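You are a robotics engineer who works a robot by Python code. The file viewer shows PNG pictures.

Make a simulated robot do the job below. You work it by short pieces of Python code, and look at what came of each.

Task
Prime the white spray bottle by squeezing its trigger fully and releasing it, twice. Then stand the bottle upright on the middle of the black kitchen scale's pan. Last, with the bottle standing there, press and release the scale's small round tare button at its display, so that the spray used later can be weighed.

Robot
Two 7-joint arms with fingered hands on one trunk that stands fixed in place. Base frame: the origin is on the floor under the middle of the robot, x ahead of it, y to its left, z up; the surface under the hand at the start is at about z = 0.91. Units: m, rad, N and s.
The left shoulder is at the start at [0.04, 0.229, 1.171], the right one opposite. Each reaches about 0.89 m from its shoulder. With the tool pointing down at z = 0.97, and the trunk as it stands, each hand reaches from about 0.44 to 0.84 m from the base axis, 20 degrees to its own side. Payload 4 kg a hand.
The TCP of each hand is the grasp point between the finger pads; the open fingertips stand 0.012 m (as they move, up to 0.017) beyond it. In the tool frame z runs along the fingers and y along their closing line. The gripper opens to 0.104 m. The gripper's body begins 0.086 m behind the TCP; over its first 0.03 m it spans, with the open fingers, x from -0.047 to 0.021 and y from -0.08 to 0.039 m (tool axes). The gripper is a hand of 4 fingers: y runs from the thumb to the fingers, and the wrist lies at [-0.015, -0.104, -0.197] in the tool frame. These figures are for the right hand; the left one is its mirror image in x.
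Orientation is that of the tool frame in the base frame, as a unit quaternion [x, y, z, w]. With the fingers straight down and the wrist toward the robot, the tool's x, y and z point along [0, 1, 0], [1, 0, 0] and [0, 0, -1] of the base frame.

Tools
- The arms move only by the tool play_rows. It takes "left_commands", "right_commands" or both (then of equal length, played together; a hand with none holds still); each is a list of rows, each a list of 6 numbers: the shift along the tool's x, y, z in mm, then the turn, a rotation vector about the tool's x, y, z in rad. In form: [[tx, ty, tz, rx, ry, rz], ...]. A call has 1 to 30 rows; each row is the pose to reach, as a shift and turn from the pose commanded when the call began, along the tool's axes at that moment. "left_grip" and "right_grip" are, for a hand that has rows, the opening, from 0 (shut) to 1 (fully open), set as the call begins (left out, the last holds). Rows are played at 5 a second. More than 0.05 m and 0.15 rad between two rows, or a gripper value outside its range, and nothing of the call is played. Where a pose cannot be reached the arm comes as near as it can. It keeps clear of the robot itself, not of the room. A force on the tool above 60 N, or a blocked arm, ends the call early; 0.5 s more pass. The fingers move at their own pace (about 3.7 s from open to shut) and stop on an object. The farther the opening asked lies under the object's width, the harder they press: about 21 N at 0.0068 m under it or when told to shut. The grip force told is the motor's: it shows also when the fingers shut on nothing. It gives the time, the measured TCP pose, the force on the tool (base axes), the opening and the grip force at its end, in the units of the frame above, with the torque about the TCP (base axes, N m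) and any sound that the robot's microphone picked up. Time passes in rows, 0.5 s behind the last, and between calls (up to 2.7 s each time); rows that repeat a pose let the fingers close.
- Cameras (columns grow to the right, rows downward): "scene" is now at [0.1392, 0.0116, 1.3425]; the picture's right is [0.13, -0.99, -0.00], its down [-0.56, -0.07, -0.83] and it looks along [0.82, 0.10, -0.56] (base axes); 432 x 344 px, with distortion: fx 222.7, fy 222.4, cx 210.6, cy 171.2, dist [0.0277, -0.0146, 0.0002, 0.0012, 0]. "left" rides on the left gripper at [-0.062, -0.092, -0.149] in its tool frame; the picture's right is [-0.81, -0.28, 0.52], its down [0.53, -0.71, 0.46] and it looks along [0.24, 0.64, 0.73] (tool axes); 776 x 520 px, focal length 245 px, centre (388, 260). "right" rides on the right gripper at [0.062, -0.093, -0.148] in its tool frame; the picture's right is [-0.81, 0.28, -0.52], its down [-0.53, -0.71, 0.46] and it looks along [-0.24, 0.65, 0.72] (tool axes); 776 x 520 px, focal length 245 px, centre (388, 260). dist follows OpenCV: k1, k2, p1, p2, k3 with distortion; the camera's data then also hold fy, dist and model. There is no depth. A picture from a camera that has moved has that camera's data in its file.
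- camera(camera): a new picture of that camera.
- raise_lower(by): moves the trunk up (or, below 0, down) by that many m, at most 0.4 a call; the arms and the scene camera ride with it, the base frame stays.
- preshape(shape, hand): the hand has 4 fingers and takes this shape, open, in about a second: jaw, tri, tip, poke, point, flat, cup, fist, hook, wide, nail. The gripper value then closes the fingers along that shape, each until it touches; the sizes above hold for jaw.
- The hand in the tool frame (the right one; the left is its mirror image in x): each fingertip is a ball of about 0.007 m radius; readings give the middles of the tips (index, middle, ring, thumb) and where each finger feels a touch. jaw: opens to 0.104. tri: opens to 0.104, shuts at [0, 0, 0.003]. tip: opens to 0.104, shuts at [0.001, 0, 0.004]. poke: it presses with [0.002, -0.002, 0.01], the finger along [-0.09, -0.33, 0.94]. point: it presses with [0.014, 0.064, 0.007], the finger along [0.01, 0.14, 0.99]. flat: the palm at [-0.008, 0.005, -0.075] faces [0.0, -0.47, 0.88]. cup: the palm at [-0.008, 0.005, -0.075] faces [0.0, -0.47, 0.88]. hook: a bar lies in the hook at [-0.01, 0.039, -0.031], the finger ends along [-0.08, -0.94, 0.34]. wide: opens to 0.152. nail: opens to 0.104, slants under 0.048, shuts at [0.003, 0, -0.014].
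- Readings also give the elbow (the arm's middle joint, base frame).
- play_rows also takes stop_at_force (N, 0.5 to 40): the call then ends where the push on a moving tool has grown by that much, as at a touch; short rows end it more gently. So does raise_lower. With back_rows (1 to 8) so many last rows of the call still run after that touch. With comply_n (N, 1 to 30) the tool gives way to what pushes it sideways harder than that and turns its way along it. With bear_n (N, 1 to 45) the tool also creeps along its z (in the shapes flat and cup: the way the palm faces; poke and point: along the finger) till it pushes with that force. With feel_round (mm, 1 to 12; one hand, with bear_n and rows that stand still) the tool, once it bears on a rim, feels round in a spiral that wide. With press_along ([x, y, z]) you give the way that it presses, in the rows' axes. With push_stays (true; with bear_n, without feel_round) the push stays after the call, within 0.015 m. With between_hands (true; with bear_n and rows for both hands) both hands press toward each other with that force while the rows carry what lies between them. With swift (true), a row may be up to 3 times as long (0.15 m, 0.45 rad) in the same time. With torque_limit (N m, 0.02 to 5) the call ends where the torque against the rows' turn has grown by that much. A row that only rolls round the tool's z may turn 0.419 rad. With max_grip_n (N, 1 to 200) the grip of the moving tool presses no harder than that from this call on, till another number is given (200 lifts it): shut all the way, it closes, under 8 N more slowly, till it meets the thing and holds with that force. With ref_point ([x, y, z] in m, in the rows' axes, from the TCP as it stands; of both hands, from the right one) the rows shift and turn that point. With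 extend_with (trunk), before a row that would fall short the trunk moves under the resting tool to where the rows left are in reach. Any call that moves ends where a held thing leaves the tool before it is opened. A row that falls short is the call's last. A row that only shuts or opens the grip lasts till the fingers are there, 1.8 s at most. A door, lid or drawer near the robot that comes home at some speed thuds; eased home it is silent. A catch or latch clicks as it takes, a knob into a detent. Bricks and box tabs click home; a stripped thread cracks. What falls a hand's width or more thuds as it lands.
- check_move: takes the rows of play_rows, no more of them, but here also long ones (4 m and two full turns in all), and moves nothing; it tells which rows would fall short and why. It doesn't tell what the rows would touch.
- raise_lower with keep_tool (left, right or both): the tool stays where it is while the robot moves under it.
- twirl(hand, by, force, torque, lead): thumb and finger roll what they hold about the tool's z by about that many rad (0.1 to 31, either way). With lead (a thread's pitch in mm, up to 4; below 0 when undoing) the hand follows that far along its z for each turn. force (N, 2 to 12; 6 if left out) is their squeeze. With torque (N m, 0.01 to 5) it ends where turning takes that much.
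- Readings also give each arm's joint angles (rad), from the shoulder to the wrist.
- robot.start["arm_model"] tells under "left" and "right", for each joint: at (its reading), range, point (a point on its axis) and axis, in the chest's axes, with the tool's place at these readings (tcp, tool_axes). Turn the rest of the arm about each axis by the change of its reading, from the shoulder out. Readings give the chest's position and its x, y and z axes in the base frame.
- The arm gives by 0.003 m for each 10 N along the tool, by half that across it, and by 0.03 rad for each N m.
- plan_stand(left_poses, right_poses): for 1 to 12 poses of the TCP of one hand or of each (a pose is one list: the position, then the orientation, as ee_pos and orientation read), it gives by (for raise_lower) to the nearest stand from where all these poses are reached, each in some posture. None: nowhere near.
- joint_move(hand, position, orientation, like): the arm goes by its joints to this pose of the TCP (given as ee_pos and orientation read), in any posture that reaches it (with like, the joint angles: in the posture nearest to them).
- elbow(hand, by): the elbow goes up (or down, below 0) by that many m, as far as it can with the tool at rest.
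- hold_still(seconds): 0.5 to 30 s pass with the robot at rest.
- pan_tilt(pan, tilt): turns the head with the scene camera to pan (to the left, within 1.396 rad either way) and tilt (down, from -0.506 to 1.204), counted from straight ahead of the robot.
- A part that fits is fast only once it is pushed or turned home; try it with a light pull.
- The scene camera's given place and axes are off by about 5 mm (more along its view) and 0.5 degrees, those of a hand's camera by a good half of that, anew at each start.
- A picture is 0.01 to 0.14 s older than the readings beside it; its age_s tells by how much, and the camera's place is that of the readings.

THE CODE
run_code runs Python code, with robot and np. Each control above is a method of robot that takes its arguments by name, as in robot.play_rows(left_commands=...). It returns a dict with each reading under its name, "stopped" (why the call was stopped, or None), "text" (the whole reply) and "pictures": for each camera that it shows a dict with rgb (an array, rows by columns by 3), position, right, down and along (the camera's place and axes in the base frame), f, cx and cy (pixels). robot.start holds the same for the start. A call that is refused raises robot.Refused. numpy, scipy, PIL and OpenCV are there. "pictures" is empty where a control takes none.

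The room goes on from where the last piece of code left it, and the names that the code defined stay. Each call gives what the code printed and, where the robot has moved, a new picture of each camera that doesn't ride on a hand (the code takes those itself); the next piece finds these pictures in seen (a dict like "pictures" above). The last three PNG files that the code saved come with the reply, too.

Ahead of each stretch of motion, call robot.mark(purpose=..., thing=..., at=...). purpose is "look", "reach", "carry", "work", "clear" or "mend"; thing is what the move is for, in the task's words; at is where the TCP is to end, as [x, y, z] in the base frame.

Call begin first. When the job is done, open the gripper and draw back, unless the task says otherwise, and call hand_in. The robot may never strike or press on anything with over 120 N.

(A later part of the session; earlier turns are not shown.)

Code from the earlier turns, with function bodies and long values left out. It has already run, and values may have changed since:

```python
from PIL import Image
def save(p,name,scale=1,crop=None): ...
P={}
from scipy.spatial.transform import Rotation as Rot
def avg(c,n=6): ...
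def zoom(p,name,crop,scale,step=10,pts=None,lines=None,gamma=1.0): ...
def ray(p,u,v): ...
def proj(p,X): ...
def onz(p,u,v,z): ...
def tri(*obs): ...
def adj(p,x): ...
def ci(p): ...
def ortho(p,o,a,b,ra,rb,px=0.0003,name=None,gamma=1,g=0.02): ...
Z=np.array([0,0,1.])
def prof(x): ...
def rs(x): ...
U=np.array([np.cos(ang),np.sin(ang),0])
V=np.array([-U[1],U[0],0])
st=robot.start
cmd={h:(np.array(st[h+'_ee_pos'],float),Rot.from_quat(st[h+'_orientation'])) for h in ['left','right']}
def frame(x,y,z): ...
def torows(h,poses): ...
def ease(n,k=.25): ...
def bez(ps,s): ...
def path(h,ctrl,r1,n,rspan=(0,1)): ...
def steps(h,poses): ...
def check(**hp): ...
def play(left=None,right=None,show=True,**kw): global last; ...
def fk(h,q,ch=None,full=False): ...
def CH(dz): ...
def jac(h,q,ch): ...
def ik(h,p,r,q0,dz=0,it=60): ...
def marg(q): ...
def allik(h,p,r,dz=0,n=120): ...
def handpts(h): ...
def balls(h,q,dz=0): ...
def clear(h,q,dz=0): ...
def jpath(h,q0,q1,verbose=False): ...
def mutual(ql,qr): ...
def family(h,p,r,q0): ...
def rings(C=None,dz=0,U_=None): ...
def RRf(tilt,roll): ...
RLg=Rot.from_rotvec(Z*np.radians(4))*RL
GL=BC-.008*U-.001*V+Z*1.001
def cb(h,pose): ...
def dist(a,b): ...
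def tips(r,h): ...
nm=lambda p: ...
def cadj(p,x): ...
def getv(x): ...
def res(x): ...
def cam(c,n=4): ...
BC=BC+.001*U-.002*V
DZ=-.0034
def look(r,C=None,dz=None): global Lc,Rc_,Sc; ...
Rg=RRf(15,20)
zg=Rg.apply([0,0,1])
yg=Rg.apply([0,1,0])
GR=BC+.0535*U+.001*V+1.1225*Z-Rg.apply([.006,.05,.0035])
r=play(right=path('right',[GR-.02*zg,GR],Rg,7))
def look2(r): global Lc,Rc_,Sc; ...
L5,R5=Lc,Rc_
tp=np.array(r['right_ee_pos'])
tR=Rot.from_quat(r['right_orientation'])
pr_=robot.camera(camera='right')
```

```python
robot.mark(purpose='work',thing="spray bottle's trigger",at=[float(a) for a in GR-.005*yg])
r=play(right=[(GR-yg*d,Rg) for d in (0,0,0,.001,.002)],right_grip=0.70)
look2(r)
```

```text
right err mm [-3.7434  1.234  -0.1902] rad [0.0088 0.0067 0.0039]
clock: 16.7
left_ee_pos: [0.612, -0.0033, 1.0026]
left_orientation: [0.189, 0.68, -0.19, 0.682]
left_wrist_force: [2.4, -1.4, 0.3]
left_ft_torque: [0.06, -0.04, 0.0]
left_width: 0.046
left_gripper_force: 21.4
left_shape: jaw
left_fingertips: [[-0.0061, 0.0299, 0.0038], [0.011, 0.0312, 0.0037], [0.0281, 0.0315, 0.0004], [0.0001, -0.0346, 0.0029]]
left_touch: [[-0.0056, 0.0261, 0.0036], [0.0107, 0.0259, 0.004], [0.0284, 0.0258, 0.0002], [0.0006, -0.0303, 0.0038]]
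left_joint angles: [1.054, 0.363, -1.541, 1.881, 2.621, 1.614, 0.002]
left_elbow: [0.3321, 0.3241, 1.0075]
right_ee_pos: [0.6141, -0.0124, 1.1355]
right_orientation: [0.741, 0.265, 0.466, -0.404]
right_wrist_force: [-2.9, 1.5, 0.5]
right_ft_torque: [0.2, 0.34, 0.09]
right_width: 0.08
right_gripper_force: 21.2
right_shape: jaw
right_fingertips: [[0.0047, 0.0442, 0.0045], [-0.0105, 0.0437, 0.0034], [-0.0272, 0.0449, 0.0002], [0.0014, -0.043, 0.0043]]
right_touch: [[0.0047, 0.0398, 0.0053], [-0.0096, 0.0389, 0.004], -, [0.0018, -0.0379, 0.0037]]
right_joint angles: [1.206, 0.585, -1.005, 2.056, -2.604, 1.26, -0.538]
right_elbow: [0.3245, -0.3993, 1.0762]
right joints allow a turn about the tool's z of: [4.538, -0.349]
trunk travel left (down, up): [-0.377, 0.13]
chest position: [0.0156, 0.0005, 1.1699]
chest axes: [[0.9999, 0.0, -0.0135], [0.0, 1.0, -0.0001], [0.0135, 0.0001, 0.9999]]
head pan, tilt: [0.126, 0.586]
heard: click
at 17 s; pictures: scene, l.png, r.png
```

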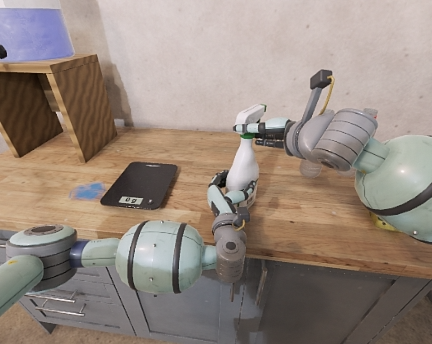

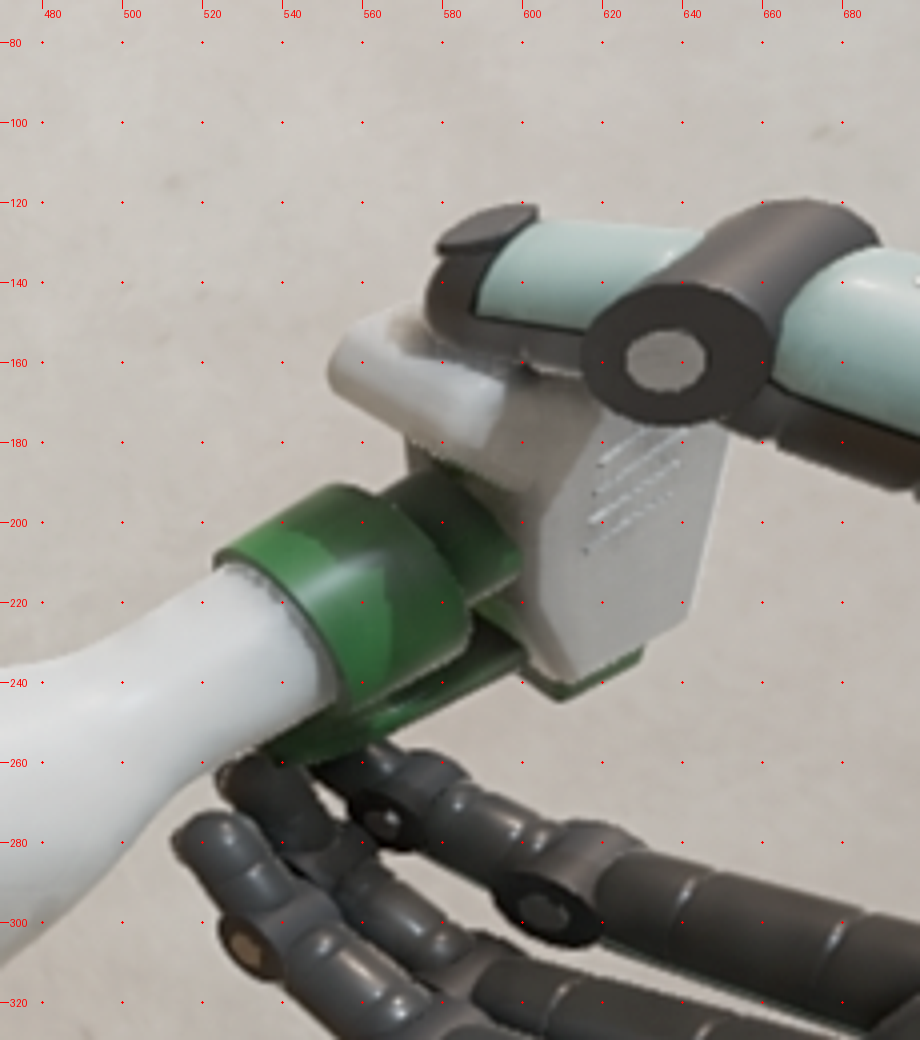

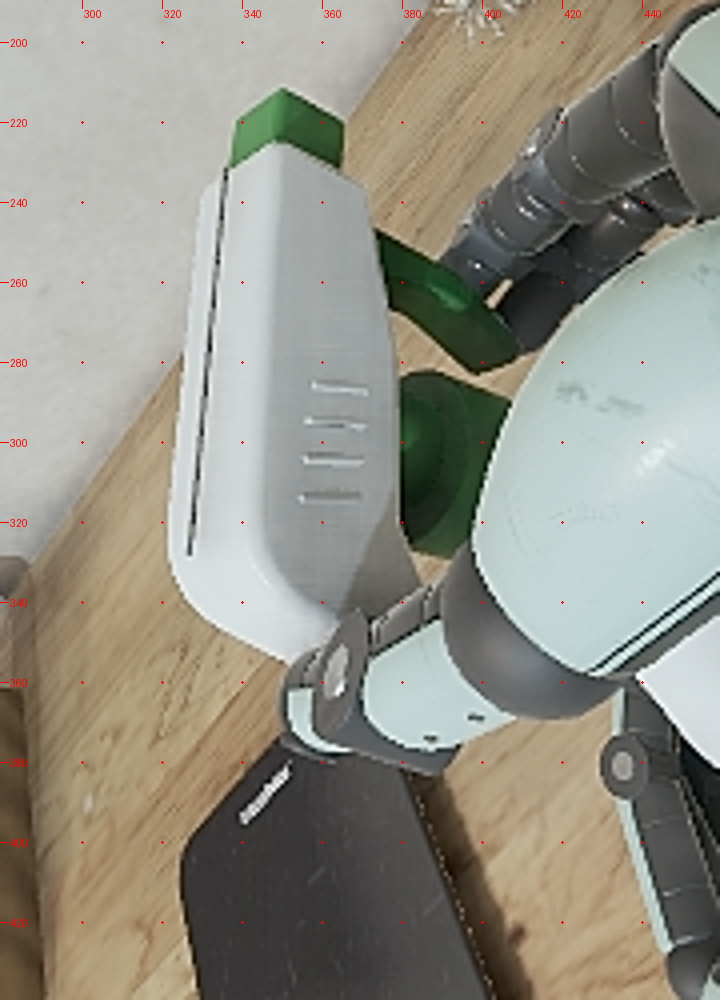

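```python
L6,R6=cam('left'),cam('right')
def side(ps,name='r.png'):
    ims=[ortho(p,BC,U,Z,(-.045,.075),(1.085,1.19),px=.00018,g=.01,gamma=.65) for p in ps]
    Image.fromarray(np.hstack([np.array(i) for i in ims])).save(name)
side([R5,R6]); side([L5,L6],'l.png')
```

```text
at 17 s; pictures: r.png, l.png
```

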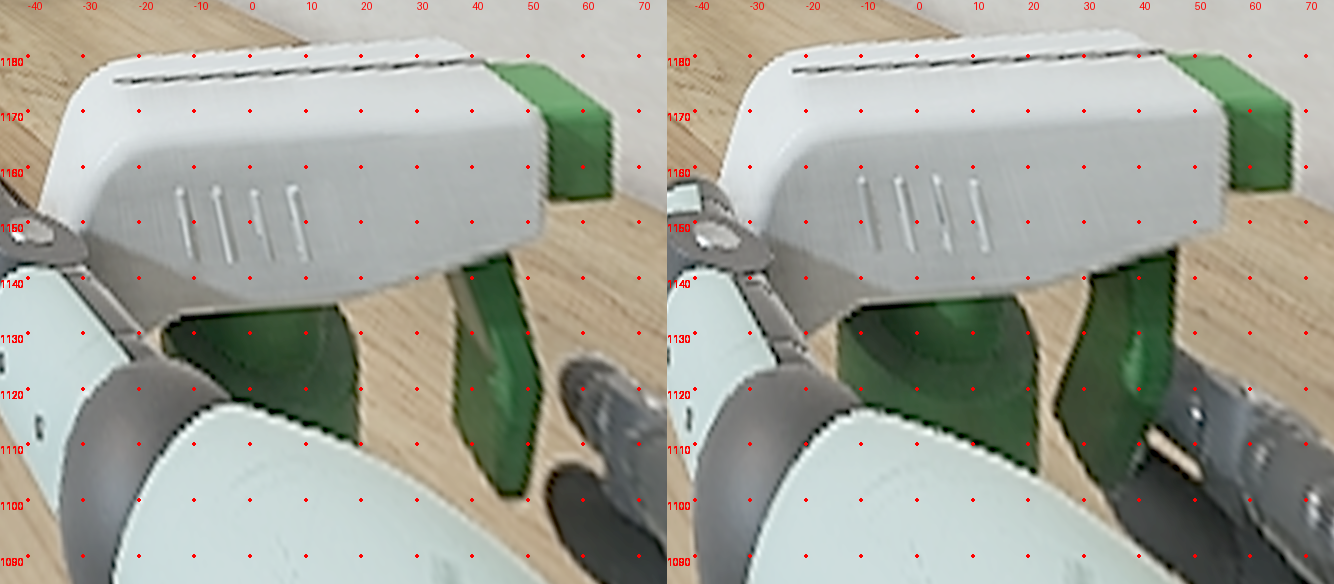

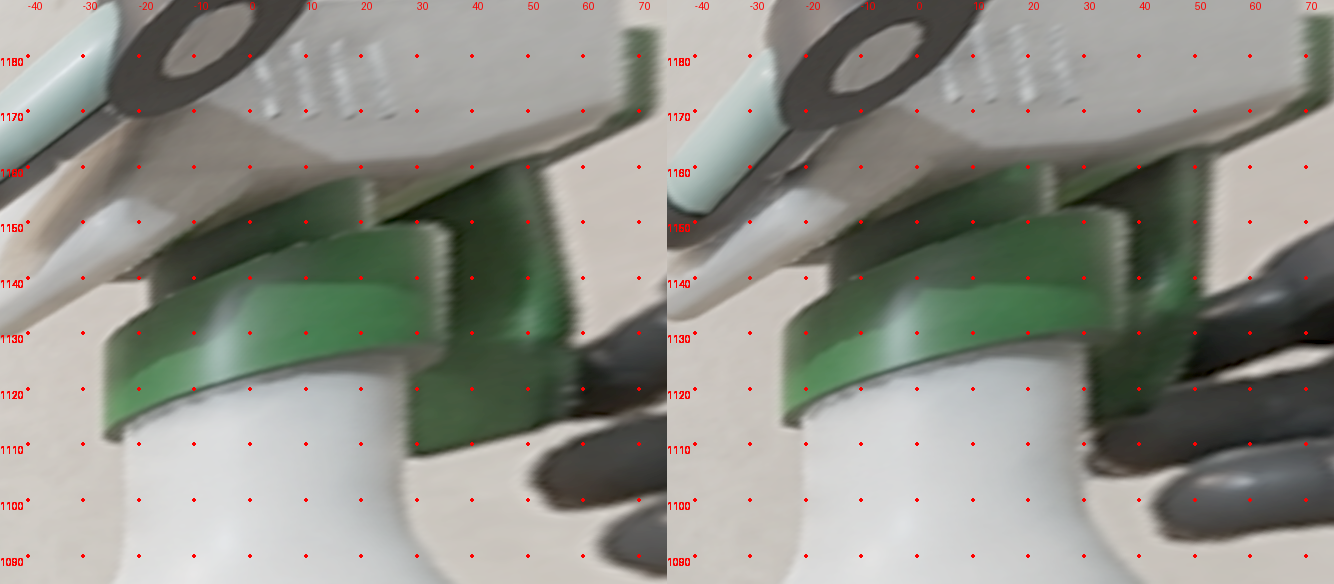

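```python
r=play(right=[cmd['right']],right_grip=0.738)
L7,R7=cam('left'),cam('right')
side([R6,R7])
```

```text
right err mm [-2.7434 -2.166  -0.8902] rad [ 0.0102  0.0048 -0.0016]
clock: 17.4
left_ee_pos: [0.6106, -0.0028, 1.0006]
left_orientation: [0.189, 0.68, -0.19, 0.682]
left_wrist_force: [1.1, -0.9, 0.8]
left_mean force: [1.43, -0.96, -0.1]
left_ft_torque: [0.05, -0.06, 0.1]
left_width: 0.0457
left_gripper_force: 21.2
left_shape: jaw
left_fingertips: [[-0.0058, 0.0296, 0.003], [0.011, 0.0312, 0.0037], [0.0281, 0.0315, 0.0004], [0.0001, -0.0346, 0.0029]]
left_touch: [[-0.0049, 0.0257, 0.0045], [0.0109, 0.027, 0.004], [0.0279, 0.0255, -0.0004], [0.0, -0.0305, 0.004]]
left_joint angles: [1.054, 0.363, -1.541, 1.883, 2.62, 1.618, 0.002]
left_elbow: [0.3321, 0.3241, 1.0075]
right_ee_pos: [0.6151, -0.0158, 1.1348]
right_orientation: [0.741, 0.263, 0.468, -0.403]
right_wrist_force: [-1.8, 0.1, 0.1]
right_mean force: [-2.61, 1.06, 0.96]
right_ft_torque: [0.18, 0.29, -0.06]
right_width: 0.0817
right_gripper_force: 16.8
right_shape: jaw
right_fingertips: [[0.0059, 0.0461, 0.0053], [-0.0108, 0.0468, 0.0045], [-0.0272, 0.0449, 0.0002], [-0.0005, -0.0463, 0.004]]
right_touch: [[0.0062, 0.0409, 0.0044], [-0.0096, 0.042, 0.0045], -, [0.0001, -0.0406, 0.0019]]
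right_joint angles: [1.206, 0.586, -1.005, 2.054, -2.608, 1.264, -0.536]
right_elbow: [0.3245, -0.3993, 1.0762]
right joints allow a turn about the tool's z of: [4.538, -0.349]
trunk travel left (down, up): [-0.377, 0.13]
chest position: [0.0157, 0.0002, 1.1699]
chest axes: [[0.9999, 0.0, -0.0136], [0.0, 1.0, 0.0002], [0.0136, -0.0002, 0.9999]]
head pan, tilt: [0.126, 0.586]
at 17 s; pictures: scene, r.png
```

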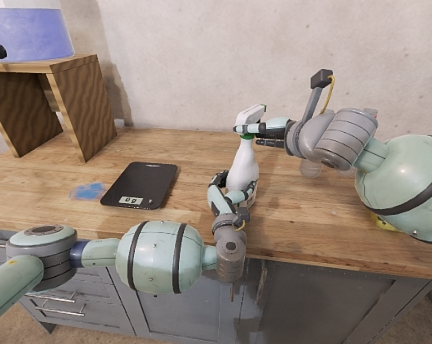

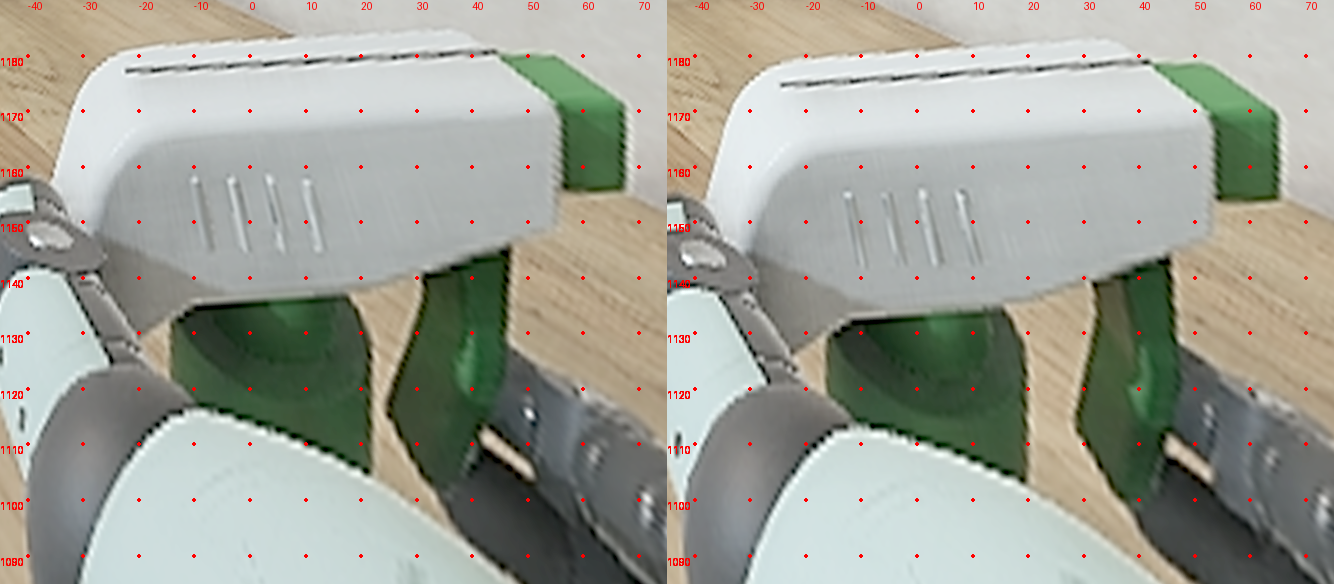

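```python
r=play(right=[cmd['right']]*3,right_grip=0.0)
L8,R8=cam('left'),cam('right')
side([R6,R8]);side([L6,L8],'l.png')
```

```text
right err mm [-3.0434 -0.566  -1.5902] rad [0.0123 0.0118 0.003 ]
clock: 18.2
left_ee_pos: [0.6111, -0.0028, 1.0007]
left_orientation: [0.189, 0.68, -0.19, 0.682]
left_wrist_force: [1.6, -1.3, -0.1]
left_mean force: [1.63, -1.39, 0.19]
left_ft_torque: [0.01, -0.05, 0.07]
left_width: 0.0457
left_gripper_force: 21.2
left_shape: jaw
left_fingertips: [[-0.0058, 0.0296, 0.003], [0.011, 0.0312, 0.0037], [0.0281, 0.0315, 0.0004], [0.0001, -0.0346, 0.0029]]
left_touch: [[-0.0055, 0.0259, 0.004], [0.0103, 0.0262, 0.0032], [0.0279, 0.0254, 0.0007], [0.0004, -0.0306, 0.0038]]
left_joint angles: [1.054, 0.361, -1.541, 1.881, 2.621, 1.616, 0.003]
left_elbow: [0.331, 0.3209, 1.0066]
right_ee_pos: [0.6148, -0.0142, 1.1341]
right_orientation: [0.742, 0.263, 0.465, -0.406]
right_wrist_force: [-4.6, 3.0, 0.3]
right_mean force: [-3.3, 1.65, 0.57]
right_ft_torque: [0.27, 0.45, -0.02]
right_width: 0.0743
right_gripper_force: 20.6
right_shape: jaw
right_fingertips: [[0.006, 0.0429, 0.0035], [-0.0112, 0.0419, 0.0038], [-0.0266, 0.0404, -0.0004], [0.0003, -0.0428, 0.0037]]
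right_touch: [[0.0053, 0.0395, 0.0034], [-0.0093, 0.0369, 0.0044], -, [0.001, -0.0376, 0.0025]]
right_joint angles: [1.206, 0.585, -1.005, 2.056, -2.602, 1.262, -0.536]
right_elbow: [0.3245, -0.3993, 1.0762]
right joints allow a turn about the tool's z of: [4.538, -0.349]
trunk travel left (down, up): [-0.377, 0.13]
chest position: [0.0155, 0.0005, 1.1699]
chest axes: [[0.9999, 0.0, -0.0134], [0.0, 1.0, -0.0001], [0.0134, 0.0001, 0.9999]]
head pan, tilt: [0.126, 0.586]
at 18 s; pictures: scene, r.png, l.png
```

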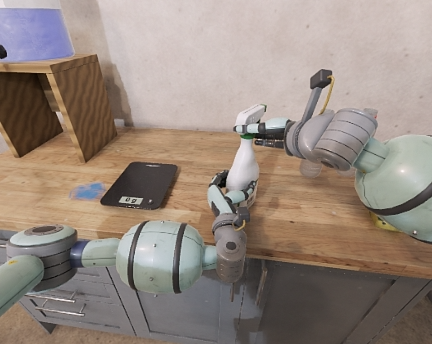

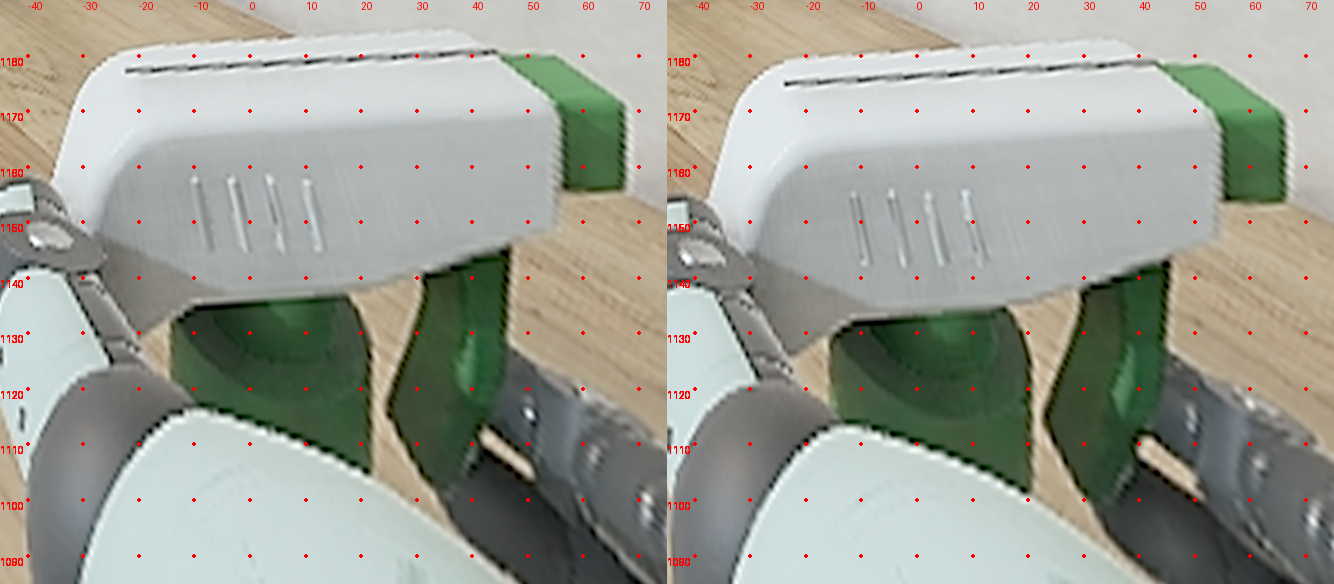

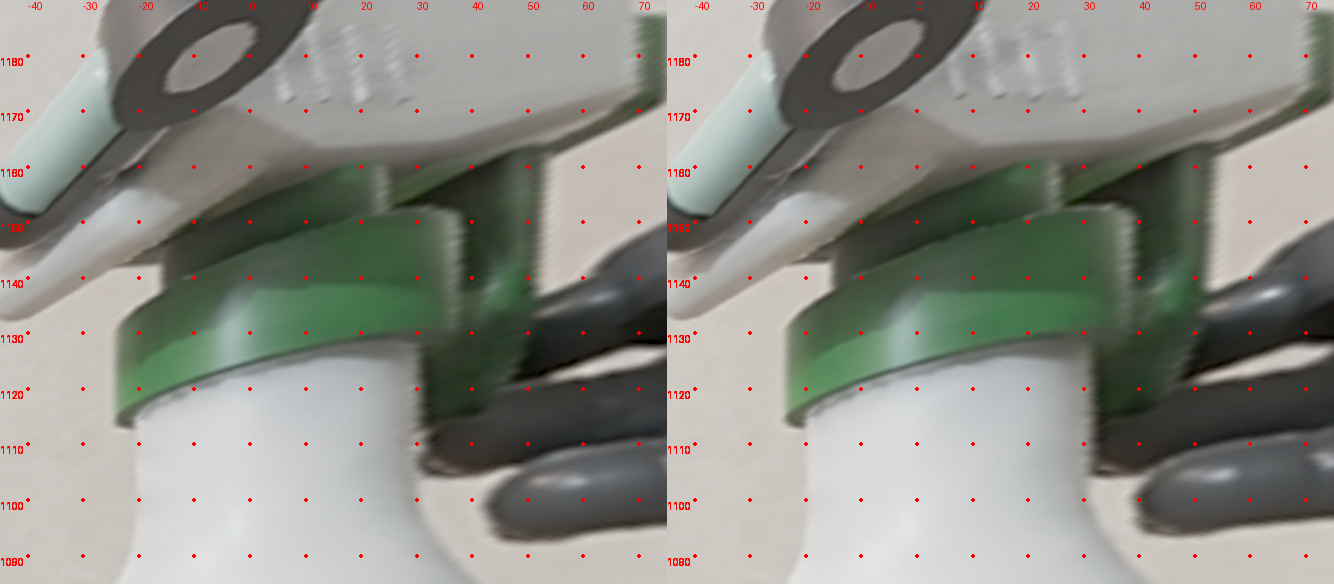

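```python
r=play(right=[(GR-yg*d,Rg) for d in (.002,.001,0,0,0)],right_grip=0.97)
L9,R9=cam('left'),cam('right')
side([R5,R9]);side([L5,L9],'l.png')
```

```text
right err mm [-2.1829 -2.188   0.1938] rad [ 0.0011 -0.0008  0.003 ]
clock: 20.8
left_ee_pos: [0.6107, -0.0027, 1.0006]
left_orientation: [0.19, 0.68, -0.191, 0.682]
left_wrist_force: [-0.2, -0.1, 0.6]
left_mean force: [1.01, -0.46, 0.16]
left_ft_torque: [0.05, -0.04, -0.01]
left_width: 0.0457
left_gripper_force: 21.2
left_shape: jaw
left_fingertips: [[-0.0058, 0.0296, 0.003], [0.011, 0.0312, 0.0037], [0.0281, 0.0315, 0.0004], [0.0001, -0.0346, 0.0029]]
left_touch: [[-0.0047, 0.0271, 0.0036], [0.0112, 0.026, 0.004], [0.0275, 0.0257, -0.0002], [-0.0001, -0.0303, 0.0042]]
left_joint angles: [1.054, 0.363, -1.541, 1.885, 2.62, 1.616, 0.003]
left_elbow: [0.332, 0.3217, 1.0091]
right_ee_pos: [0.6172, -0.0169, 1.1352]
right_orientation: [0.741, 0.268, 0.468, -0.4]
right_wrist_force: [-0.1, -0.3, -0.1]
right_mean force: [0.29, -0.2, -0.08]
right_ft_torque: [0.04, 0.01, 0.02]
right_width: 0.1009
right_gripper_force: 0.1
right_shape: jaw
right_fingertips: [[0.0053, 0.057, 0.0023], [-0.0109, 0.0578, 0.0036], [-0.0271, 0.0576, 0.0001], [-0.0001, -0.0584, 0.0013]]
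right_joint angles: [1.208, 0.592, -1.007, 2.049, -2.609, 1.25, -0.55]
right_elbow: [0.3271, -0.4009, 1.0764]
right joints allow a turn about the tool's z of: [4.538, -0.349]
trunk travel left (down, up): [-0.376, 0.131]
chest position: [0.0159, 0.0003, 1.1699]
chest axes: [[0.9999, 0.0, -0.0137], [0.0, 1.0, 0.0001], [0.0137, -0.0001, 0.9999]]
head pan, tilt: [0.126, 0.586]
at 21 s; pictures: scene, r.png, l.png
```

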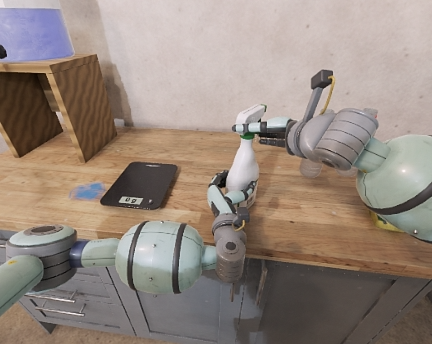

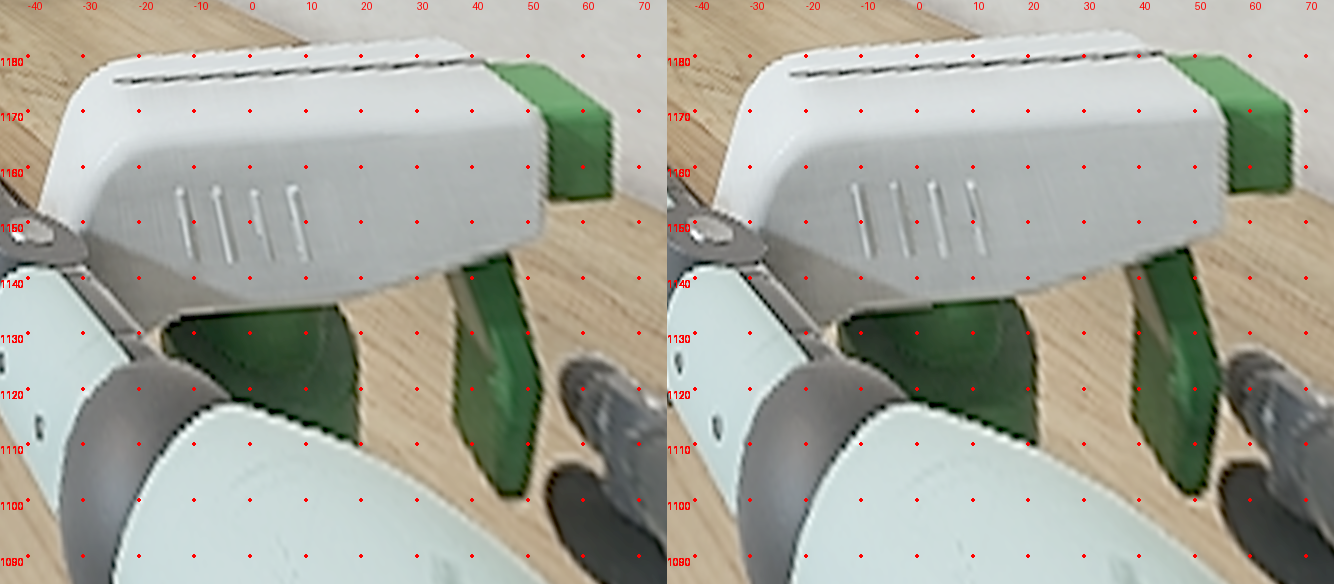

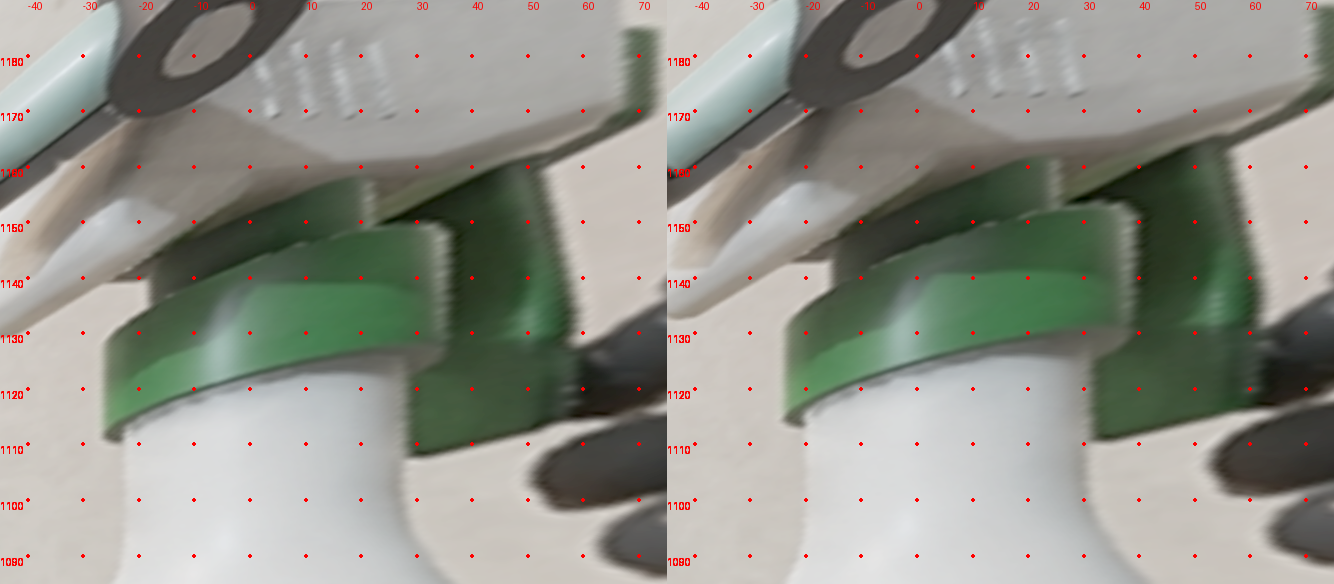

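```python
r=play(right=[(GR-yg*d,Rg) for d in (0,.001,.0025,.004,.004,.004,.004)],right_grip=0.0)
L10,R10=cam('left'),cam('right')
side([R8,R10])
```

```text
right err mm [-3.3039  0.756  -1.5743] rad [0.0089 0.0096 0.0051]
clock: 23.2
left_ee_pos: [0.6111, -0.0023, 1.0007]
left_orientation: [0.188, 0.681, -0.19, 0.682]
left_wrist_force: [2.8, 0.9, 0.2]
left_mean force: [2.16, 0.21, 0.26]
left_ft_torque: [0.01, 0.02, 0.06]
left_width: 0.0457
left_gripper_force: 20.7
left_shape: jaw
left_fingertips: [[-0.0058, 0.0296, 0.003], [0.011, 0.0312, 0.0037], [0.0281, 0.0315, 0.0004], [0.0003, -0.0338, 0.0037]]
left_touch: [[-0.0045, 0.0266, 0.0039], [0.011, 0.0258, 0.0043], [0.0278, 0.0261, -0.0001], [-0.0001, -0.0298, 0.0046]]
left_joint angles: [1.054, 0.363, -1.539, 1.883, 2.621, 1.616, 0.003]
left_elbow: [0.332, 0.3217, 1.0091]
right_ee_pos: [0.613, -0.0118, 1.1348]
right_orientation: [0.742, 0.265, 0.465, -0.405]
right_wrist_force: [-3.2, 0.8, -0.6]
right_mean force: [-3.04, 0.83, -0.02]
right_ft_torque: [0.25, 0.34, -0.05]
right_width: 0.0798
right_gripper_force: 20.8
right_shape: jaw
right_fingertips: [[0.0045, 0.0458, 0.0062], [-0.0115, 0.042, 0.0039], [-0.0264, 0.045, -0.0001], [0.0021, -0.0432, 0.0042]]
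right_touch: [[0.0052, 0.0385, -0.003], [-0.0098, 0.0372, 0.0041], -, [0.0015, -0.0382, 0.0043]]
right_joint angles: [1.208, 0.583, -1.007, 2.056, -2.602, 1.264, -0.538]
right_elbow: [0.3295, -0.3974, 1.0792]
right joints allow a turn about the tool's z of: [4.538, -0.349]
trunk travel left (down, up): [-0.376, 0.131]
chest position: [0.0157, 0.0005, 1.1699]
chest axes: [[0.9999, 0.0, -0.0136], [0.0, 1.0, -0.0001], [0.0136, 0.0001, 0.9999]]
head pan, tilt: [0.126, 0.586]
heard: click
at 23 s; pictures: scene, r.png
```

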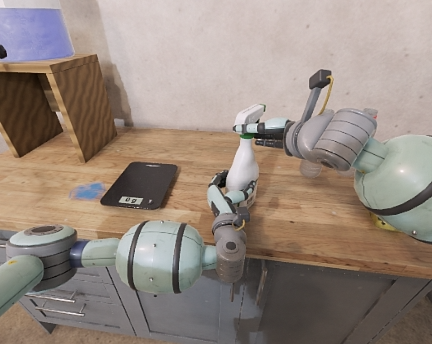

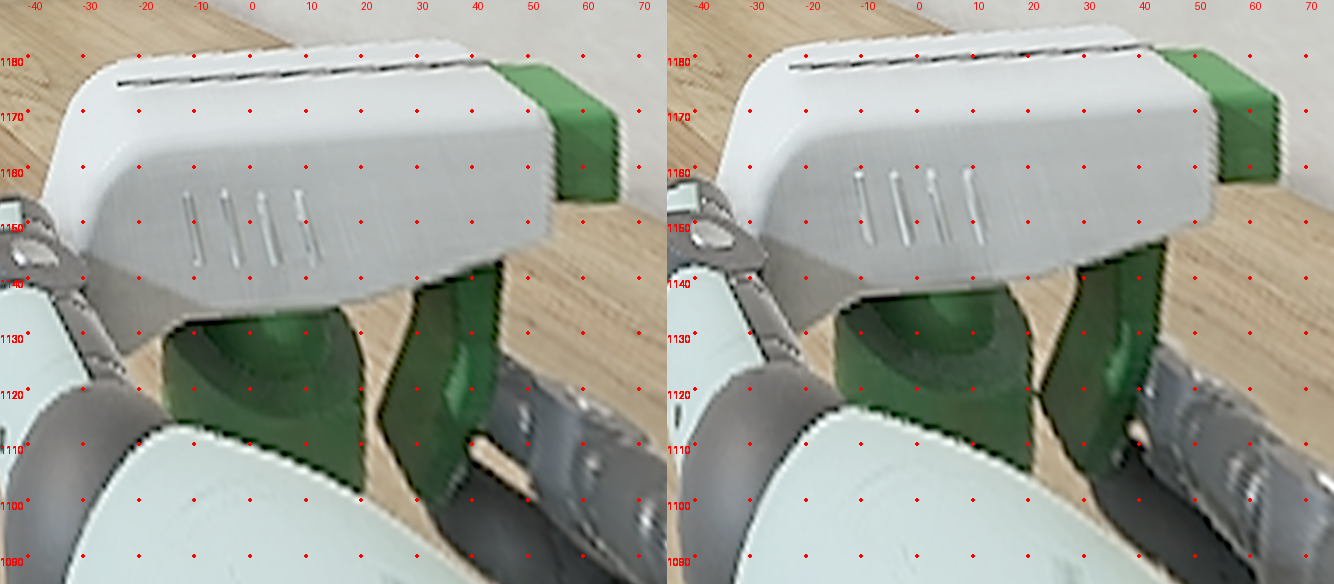

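```python
outR=GR-.065*zg
robot.mark(purpose='clear',thing="spray bottle's trigger",at=[float(a) for a in outR])
r=play(right=[(GR-yg*d,Rg) for d in (.003,.0015,0,-.001)]+[(GR+.001*yg-.065*zg*s,Rg) for s in ease(6)],right_grip=1.0)
look(r); r_rest=r; Lrest=Lc
side([R5,Rc_],'t.png')
```

```text
right err mm [-1.4539 -0.1181  0.1271] rad [-0.0023 -0.0029  0.005 ]
clock: 25.6
left_ee_pos: [0.6105, -0.0028, 1.0006]
left_orientation: [0.19, 0.68, -0.191, 0.682]
left_wrist_force: [-0.4, -1.2, 0.7]
left_ft_torque: [0.02, -0.04, -0.02]
left_width: 0.0456
left_gripper_force: 20.1
left_shape: jaw
left_fingertips: [[-0.0058, 0.0296, 0.003], [0.011, 0.0312, 0.0037], [0.0281, 0.0315, 0.0004], [-0.0004, -0.0351, 0.0033]]
left_touch: [[-0.0048, 0.0251, 0.004], [0.0106, 0.0255, 0.0036], [0.0282, 0.0257, 0.0004], [-0.0007, -0.0296, 0.0047]]
left_joint angles: [1.054, 0.365, -1.541, 1.885, 2.62, 1.614, 0.003]
left_elbow: [0.332, 0.3217, 1.0091]
right_ee_pos: [0.5874, -0.0701, 1.1506]
right_orientation: [0.741, 0.27, 0.468, -0.399]
right_wrist_force: [-0.1, 0.9, 0.5]
right_ft_torque: [0.0, -0.04, 0.0]
right_width: 0.0958
right_gripper_force: 0.1
right_shape: jaw
right_fingertips: [[0.0062, 0.0585, 0.003], [-0.0115, 0.059, 0.0044], [-0.027, 0.0601, 0.0002], [-0.0001, -0.0607, 0.0007]]
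right_joint angles: [1.19, 0.766, -0.934, 2.19, -2.496, 1.244, -0.564]
right_elbow: [0.2939, -0.4501, 1.0855]
right joints allow a turn about the tool's z of: [6.283, -0.524]
trunk travel left (down, up): [-0.376, 0.131]
chest position: [0.0157, 0.0002, 1.1699]
chest axes: [[0.9999, 0.0, -0.0136], [0.0, 1.0, 0.0002], [0.0136, -0.0002, 0.9999]]
head pan, tilt: [0.126, 0.586]
at 26 s; pictures: scene, l.png, r.png, t.png
```

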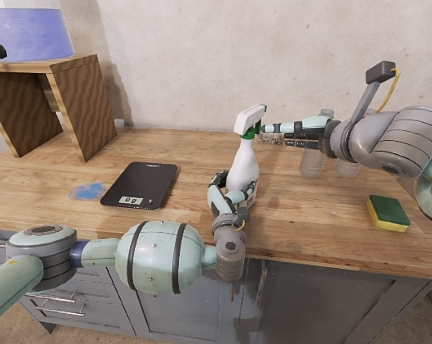

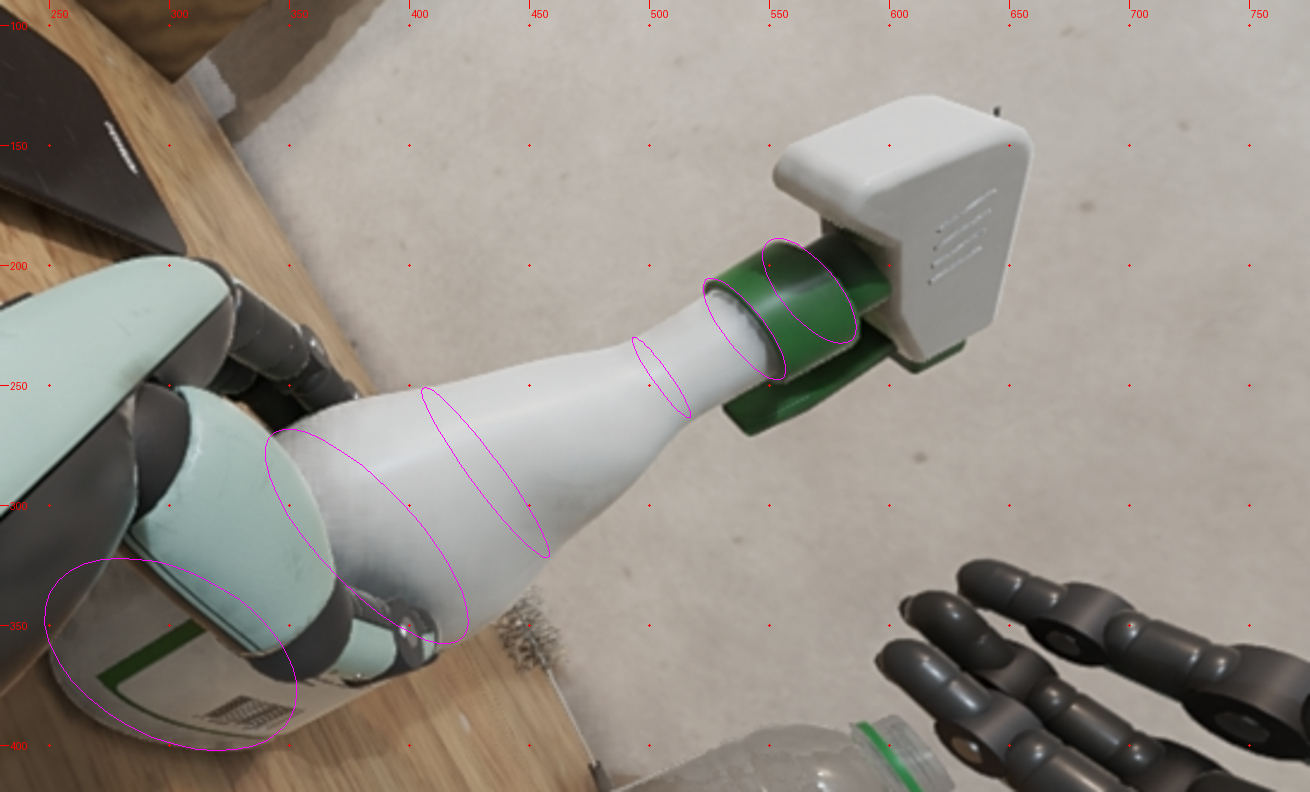

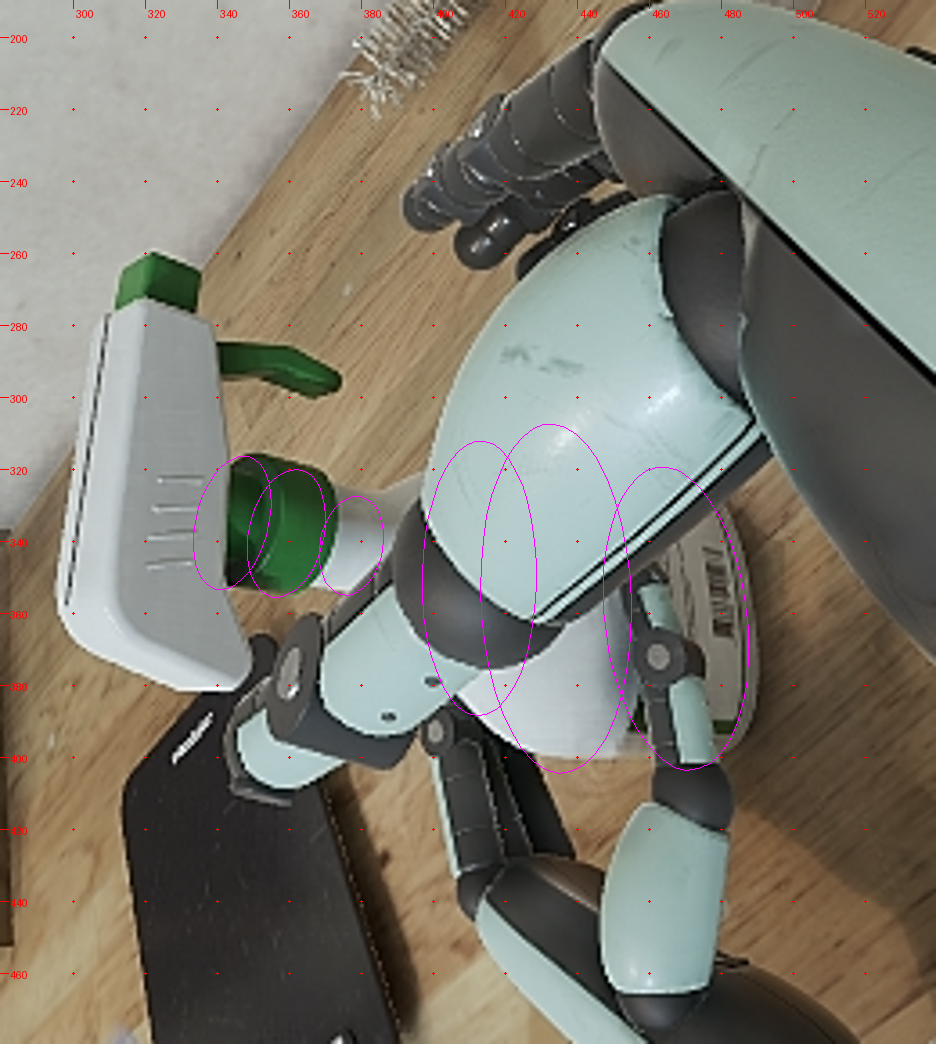

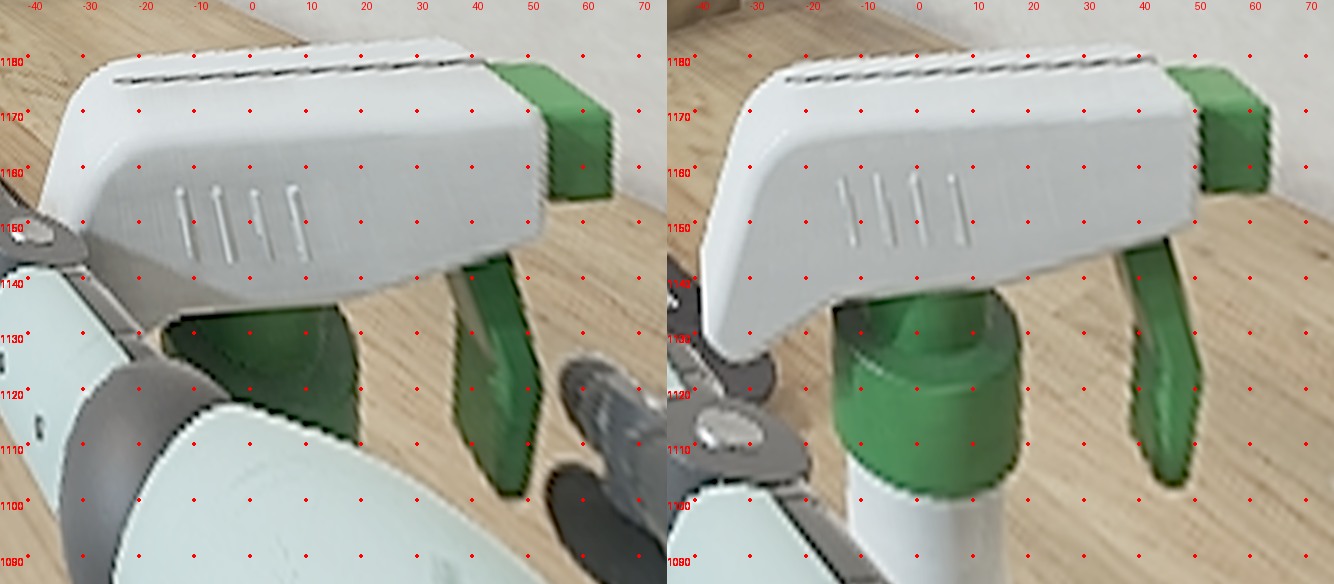

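```python
SC=np.array([.664,.289,0]); PL=GL+(SC-BC)+Z*.0173
hov=PL+.02*Z
pl=path('left',[GL+.07*Z,GL+.075*Z+[0,.05,0],hov+.035*Z,hov],RLg,19)
check(left=pl+[(PL,RLg),(PL-.05*U,RLg),(PL-.1*U+.02*Z,RLg)])
print(np.array([p for p,_ in pl])[::2])
robot.mark(purpose='carry',thing='white spray bottle',at=[float(a) for a in PL])
r=play(left=pl)
Lc,Rc_,Sc=cam('left'),cam('right'),cam('scene')
rg=rings(SC,DZ+.0373)
zoom(Lc,'l.png',(150,90,776,520),2.1,step=50,lines=rg)
zoom(Rc_,'r.png',(160,280,480,520),3.6,step=20,lines=rg)
```

```text
left (np.float64(0.053851648071345085), 0.0)
every row is in reach
left fingertips at the last pose, as now bent (base frame): [[0.594, 0.376, 1.044], [0.595, 0.377, 1.027], [0.591, 0.379, 1.011], [0.56, 0.321, 1.038]]
[[ 0.6109 -0.0027  1.0031]
 [ 0.6109 -0.0012  1.0181]
 [ 0.6119  0.0106  1.0408]
 [ 0.6157  0.0427  1.0578]
 [ 0.623   0.0941  1.0661]
 [ 0.6334  0.1589  1.0674]
 [ 0.6448  0.2259  1.0626]
 [ 0.6539  0.2772  1.0522]
 [ 0.657   0.2938  1.0422]
 [ 0.6572  0.295   1.0383]]
left err mm [0.1988 1.1187 3.3   ] rad [-0.0006  0.0031 -0.0045]
clock: 33.1
left_ee_pos: [0.6574, 0.2961, 1.0416]
left_orientation: [0.19, 0.682, -0.191, 0.68]
left_wrist_force: [-0.9, -0.5, -8.2]
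left_ft_torque: [0.06, 0.12, 0.0]
left_width: 0.0446
left_gripper_force: 21.3
left_shape: jaw
left_fingertips: [[-0.0058, 0.0296, 0.003], [0.0109, 0.0297, 0.0041], [0.0281, 0.0315, 0.0004], [-0.0004, -0.0351, 0.0033]]
left_touch: [[-0.0045, 0.026, 0.0033], [0.0113, 0.0259, 0.0029], [0.0279, 0.0261, 0.0004], [0.0003, -0.0302, 0.0028]]
left_joint angles: [0.935, 1.108, -1.218, 1.993, 2.723, 0.956, 0.124]
left_elbow: [0.1903, 0.5257, 1.0732]
right_ee_pos: [0.5884, -0.0717, 1.1497]
right_orientation: [0.741, 0.27, 0.468, -0.399]
right_wrist_force: [-0.3, -0.2, 0.4]
right_ft_torque: [0.01, 0.03, 0.01]
right_width: 0.0958
right_gripper_force: 0.1
right_shape: jaw
right_fingertips: [[0.0062, 0.0585, 0.003], [-0.0115, 0.059, 0.0044], [-0.027, 0.0601, 0.0002], [-0.0001, -0.0607, 0.0007]]
right_joint angles: [1.19, 0.768, -0.932, 2.19, -2.494, 1.246, -0.564]
right_elbow: [0.2918, -0.4503, 1.0887]
left joints allow a turn about the tool's z of: [4.712, 0.0]
trunk travel left (down, up): [-0.376, 0.131]
chest position: [0.0169, 0.0005, 1.1694]
chest axes: [[0.9999, 0.0, -0.0145], [0.0, 1.0, -0.0004], [0.0145, 0.0004, 0.9999]]
head pan, tilt: [0.126, 0.586]
at 34 s; pictures: scene, l.png, r.png
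```

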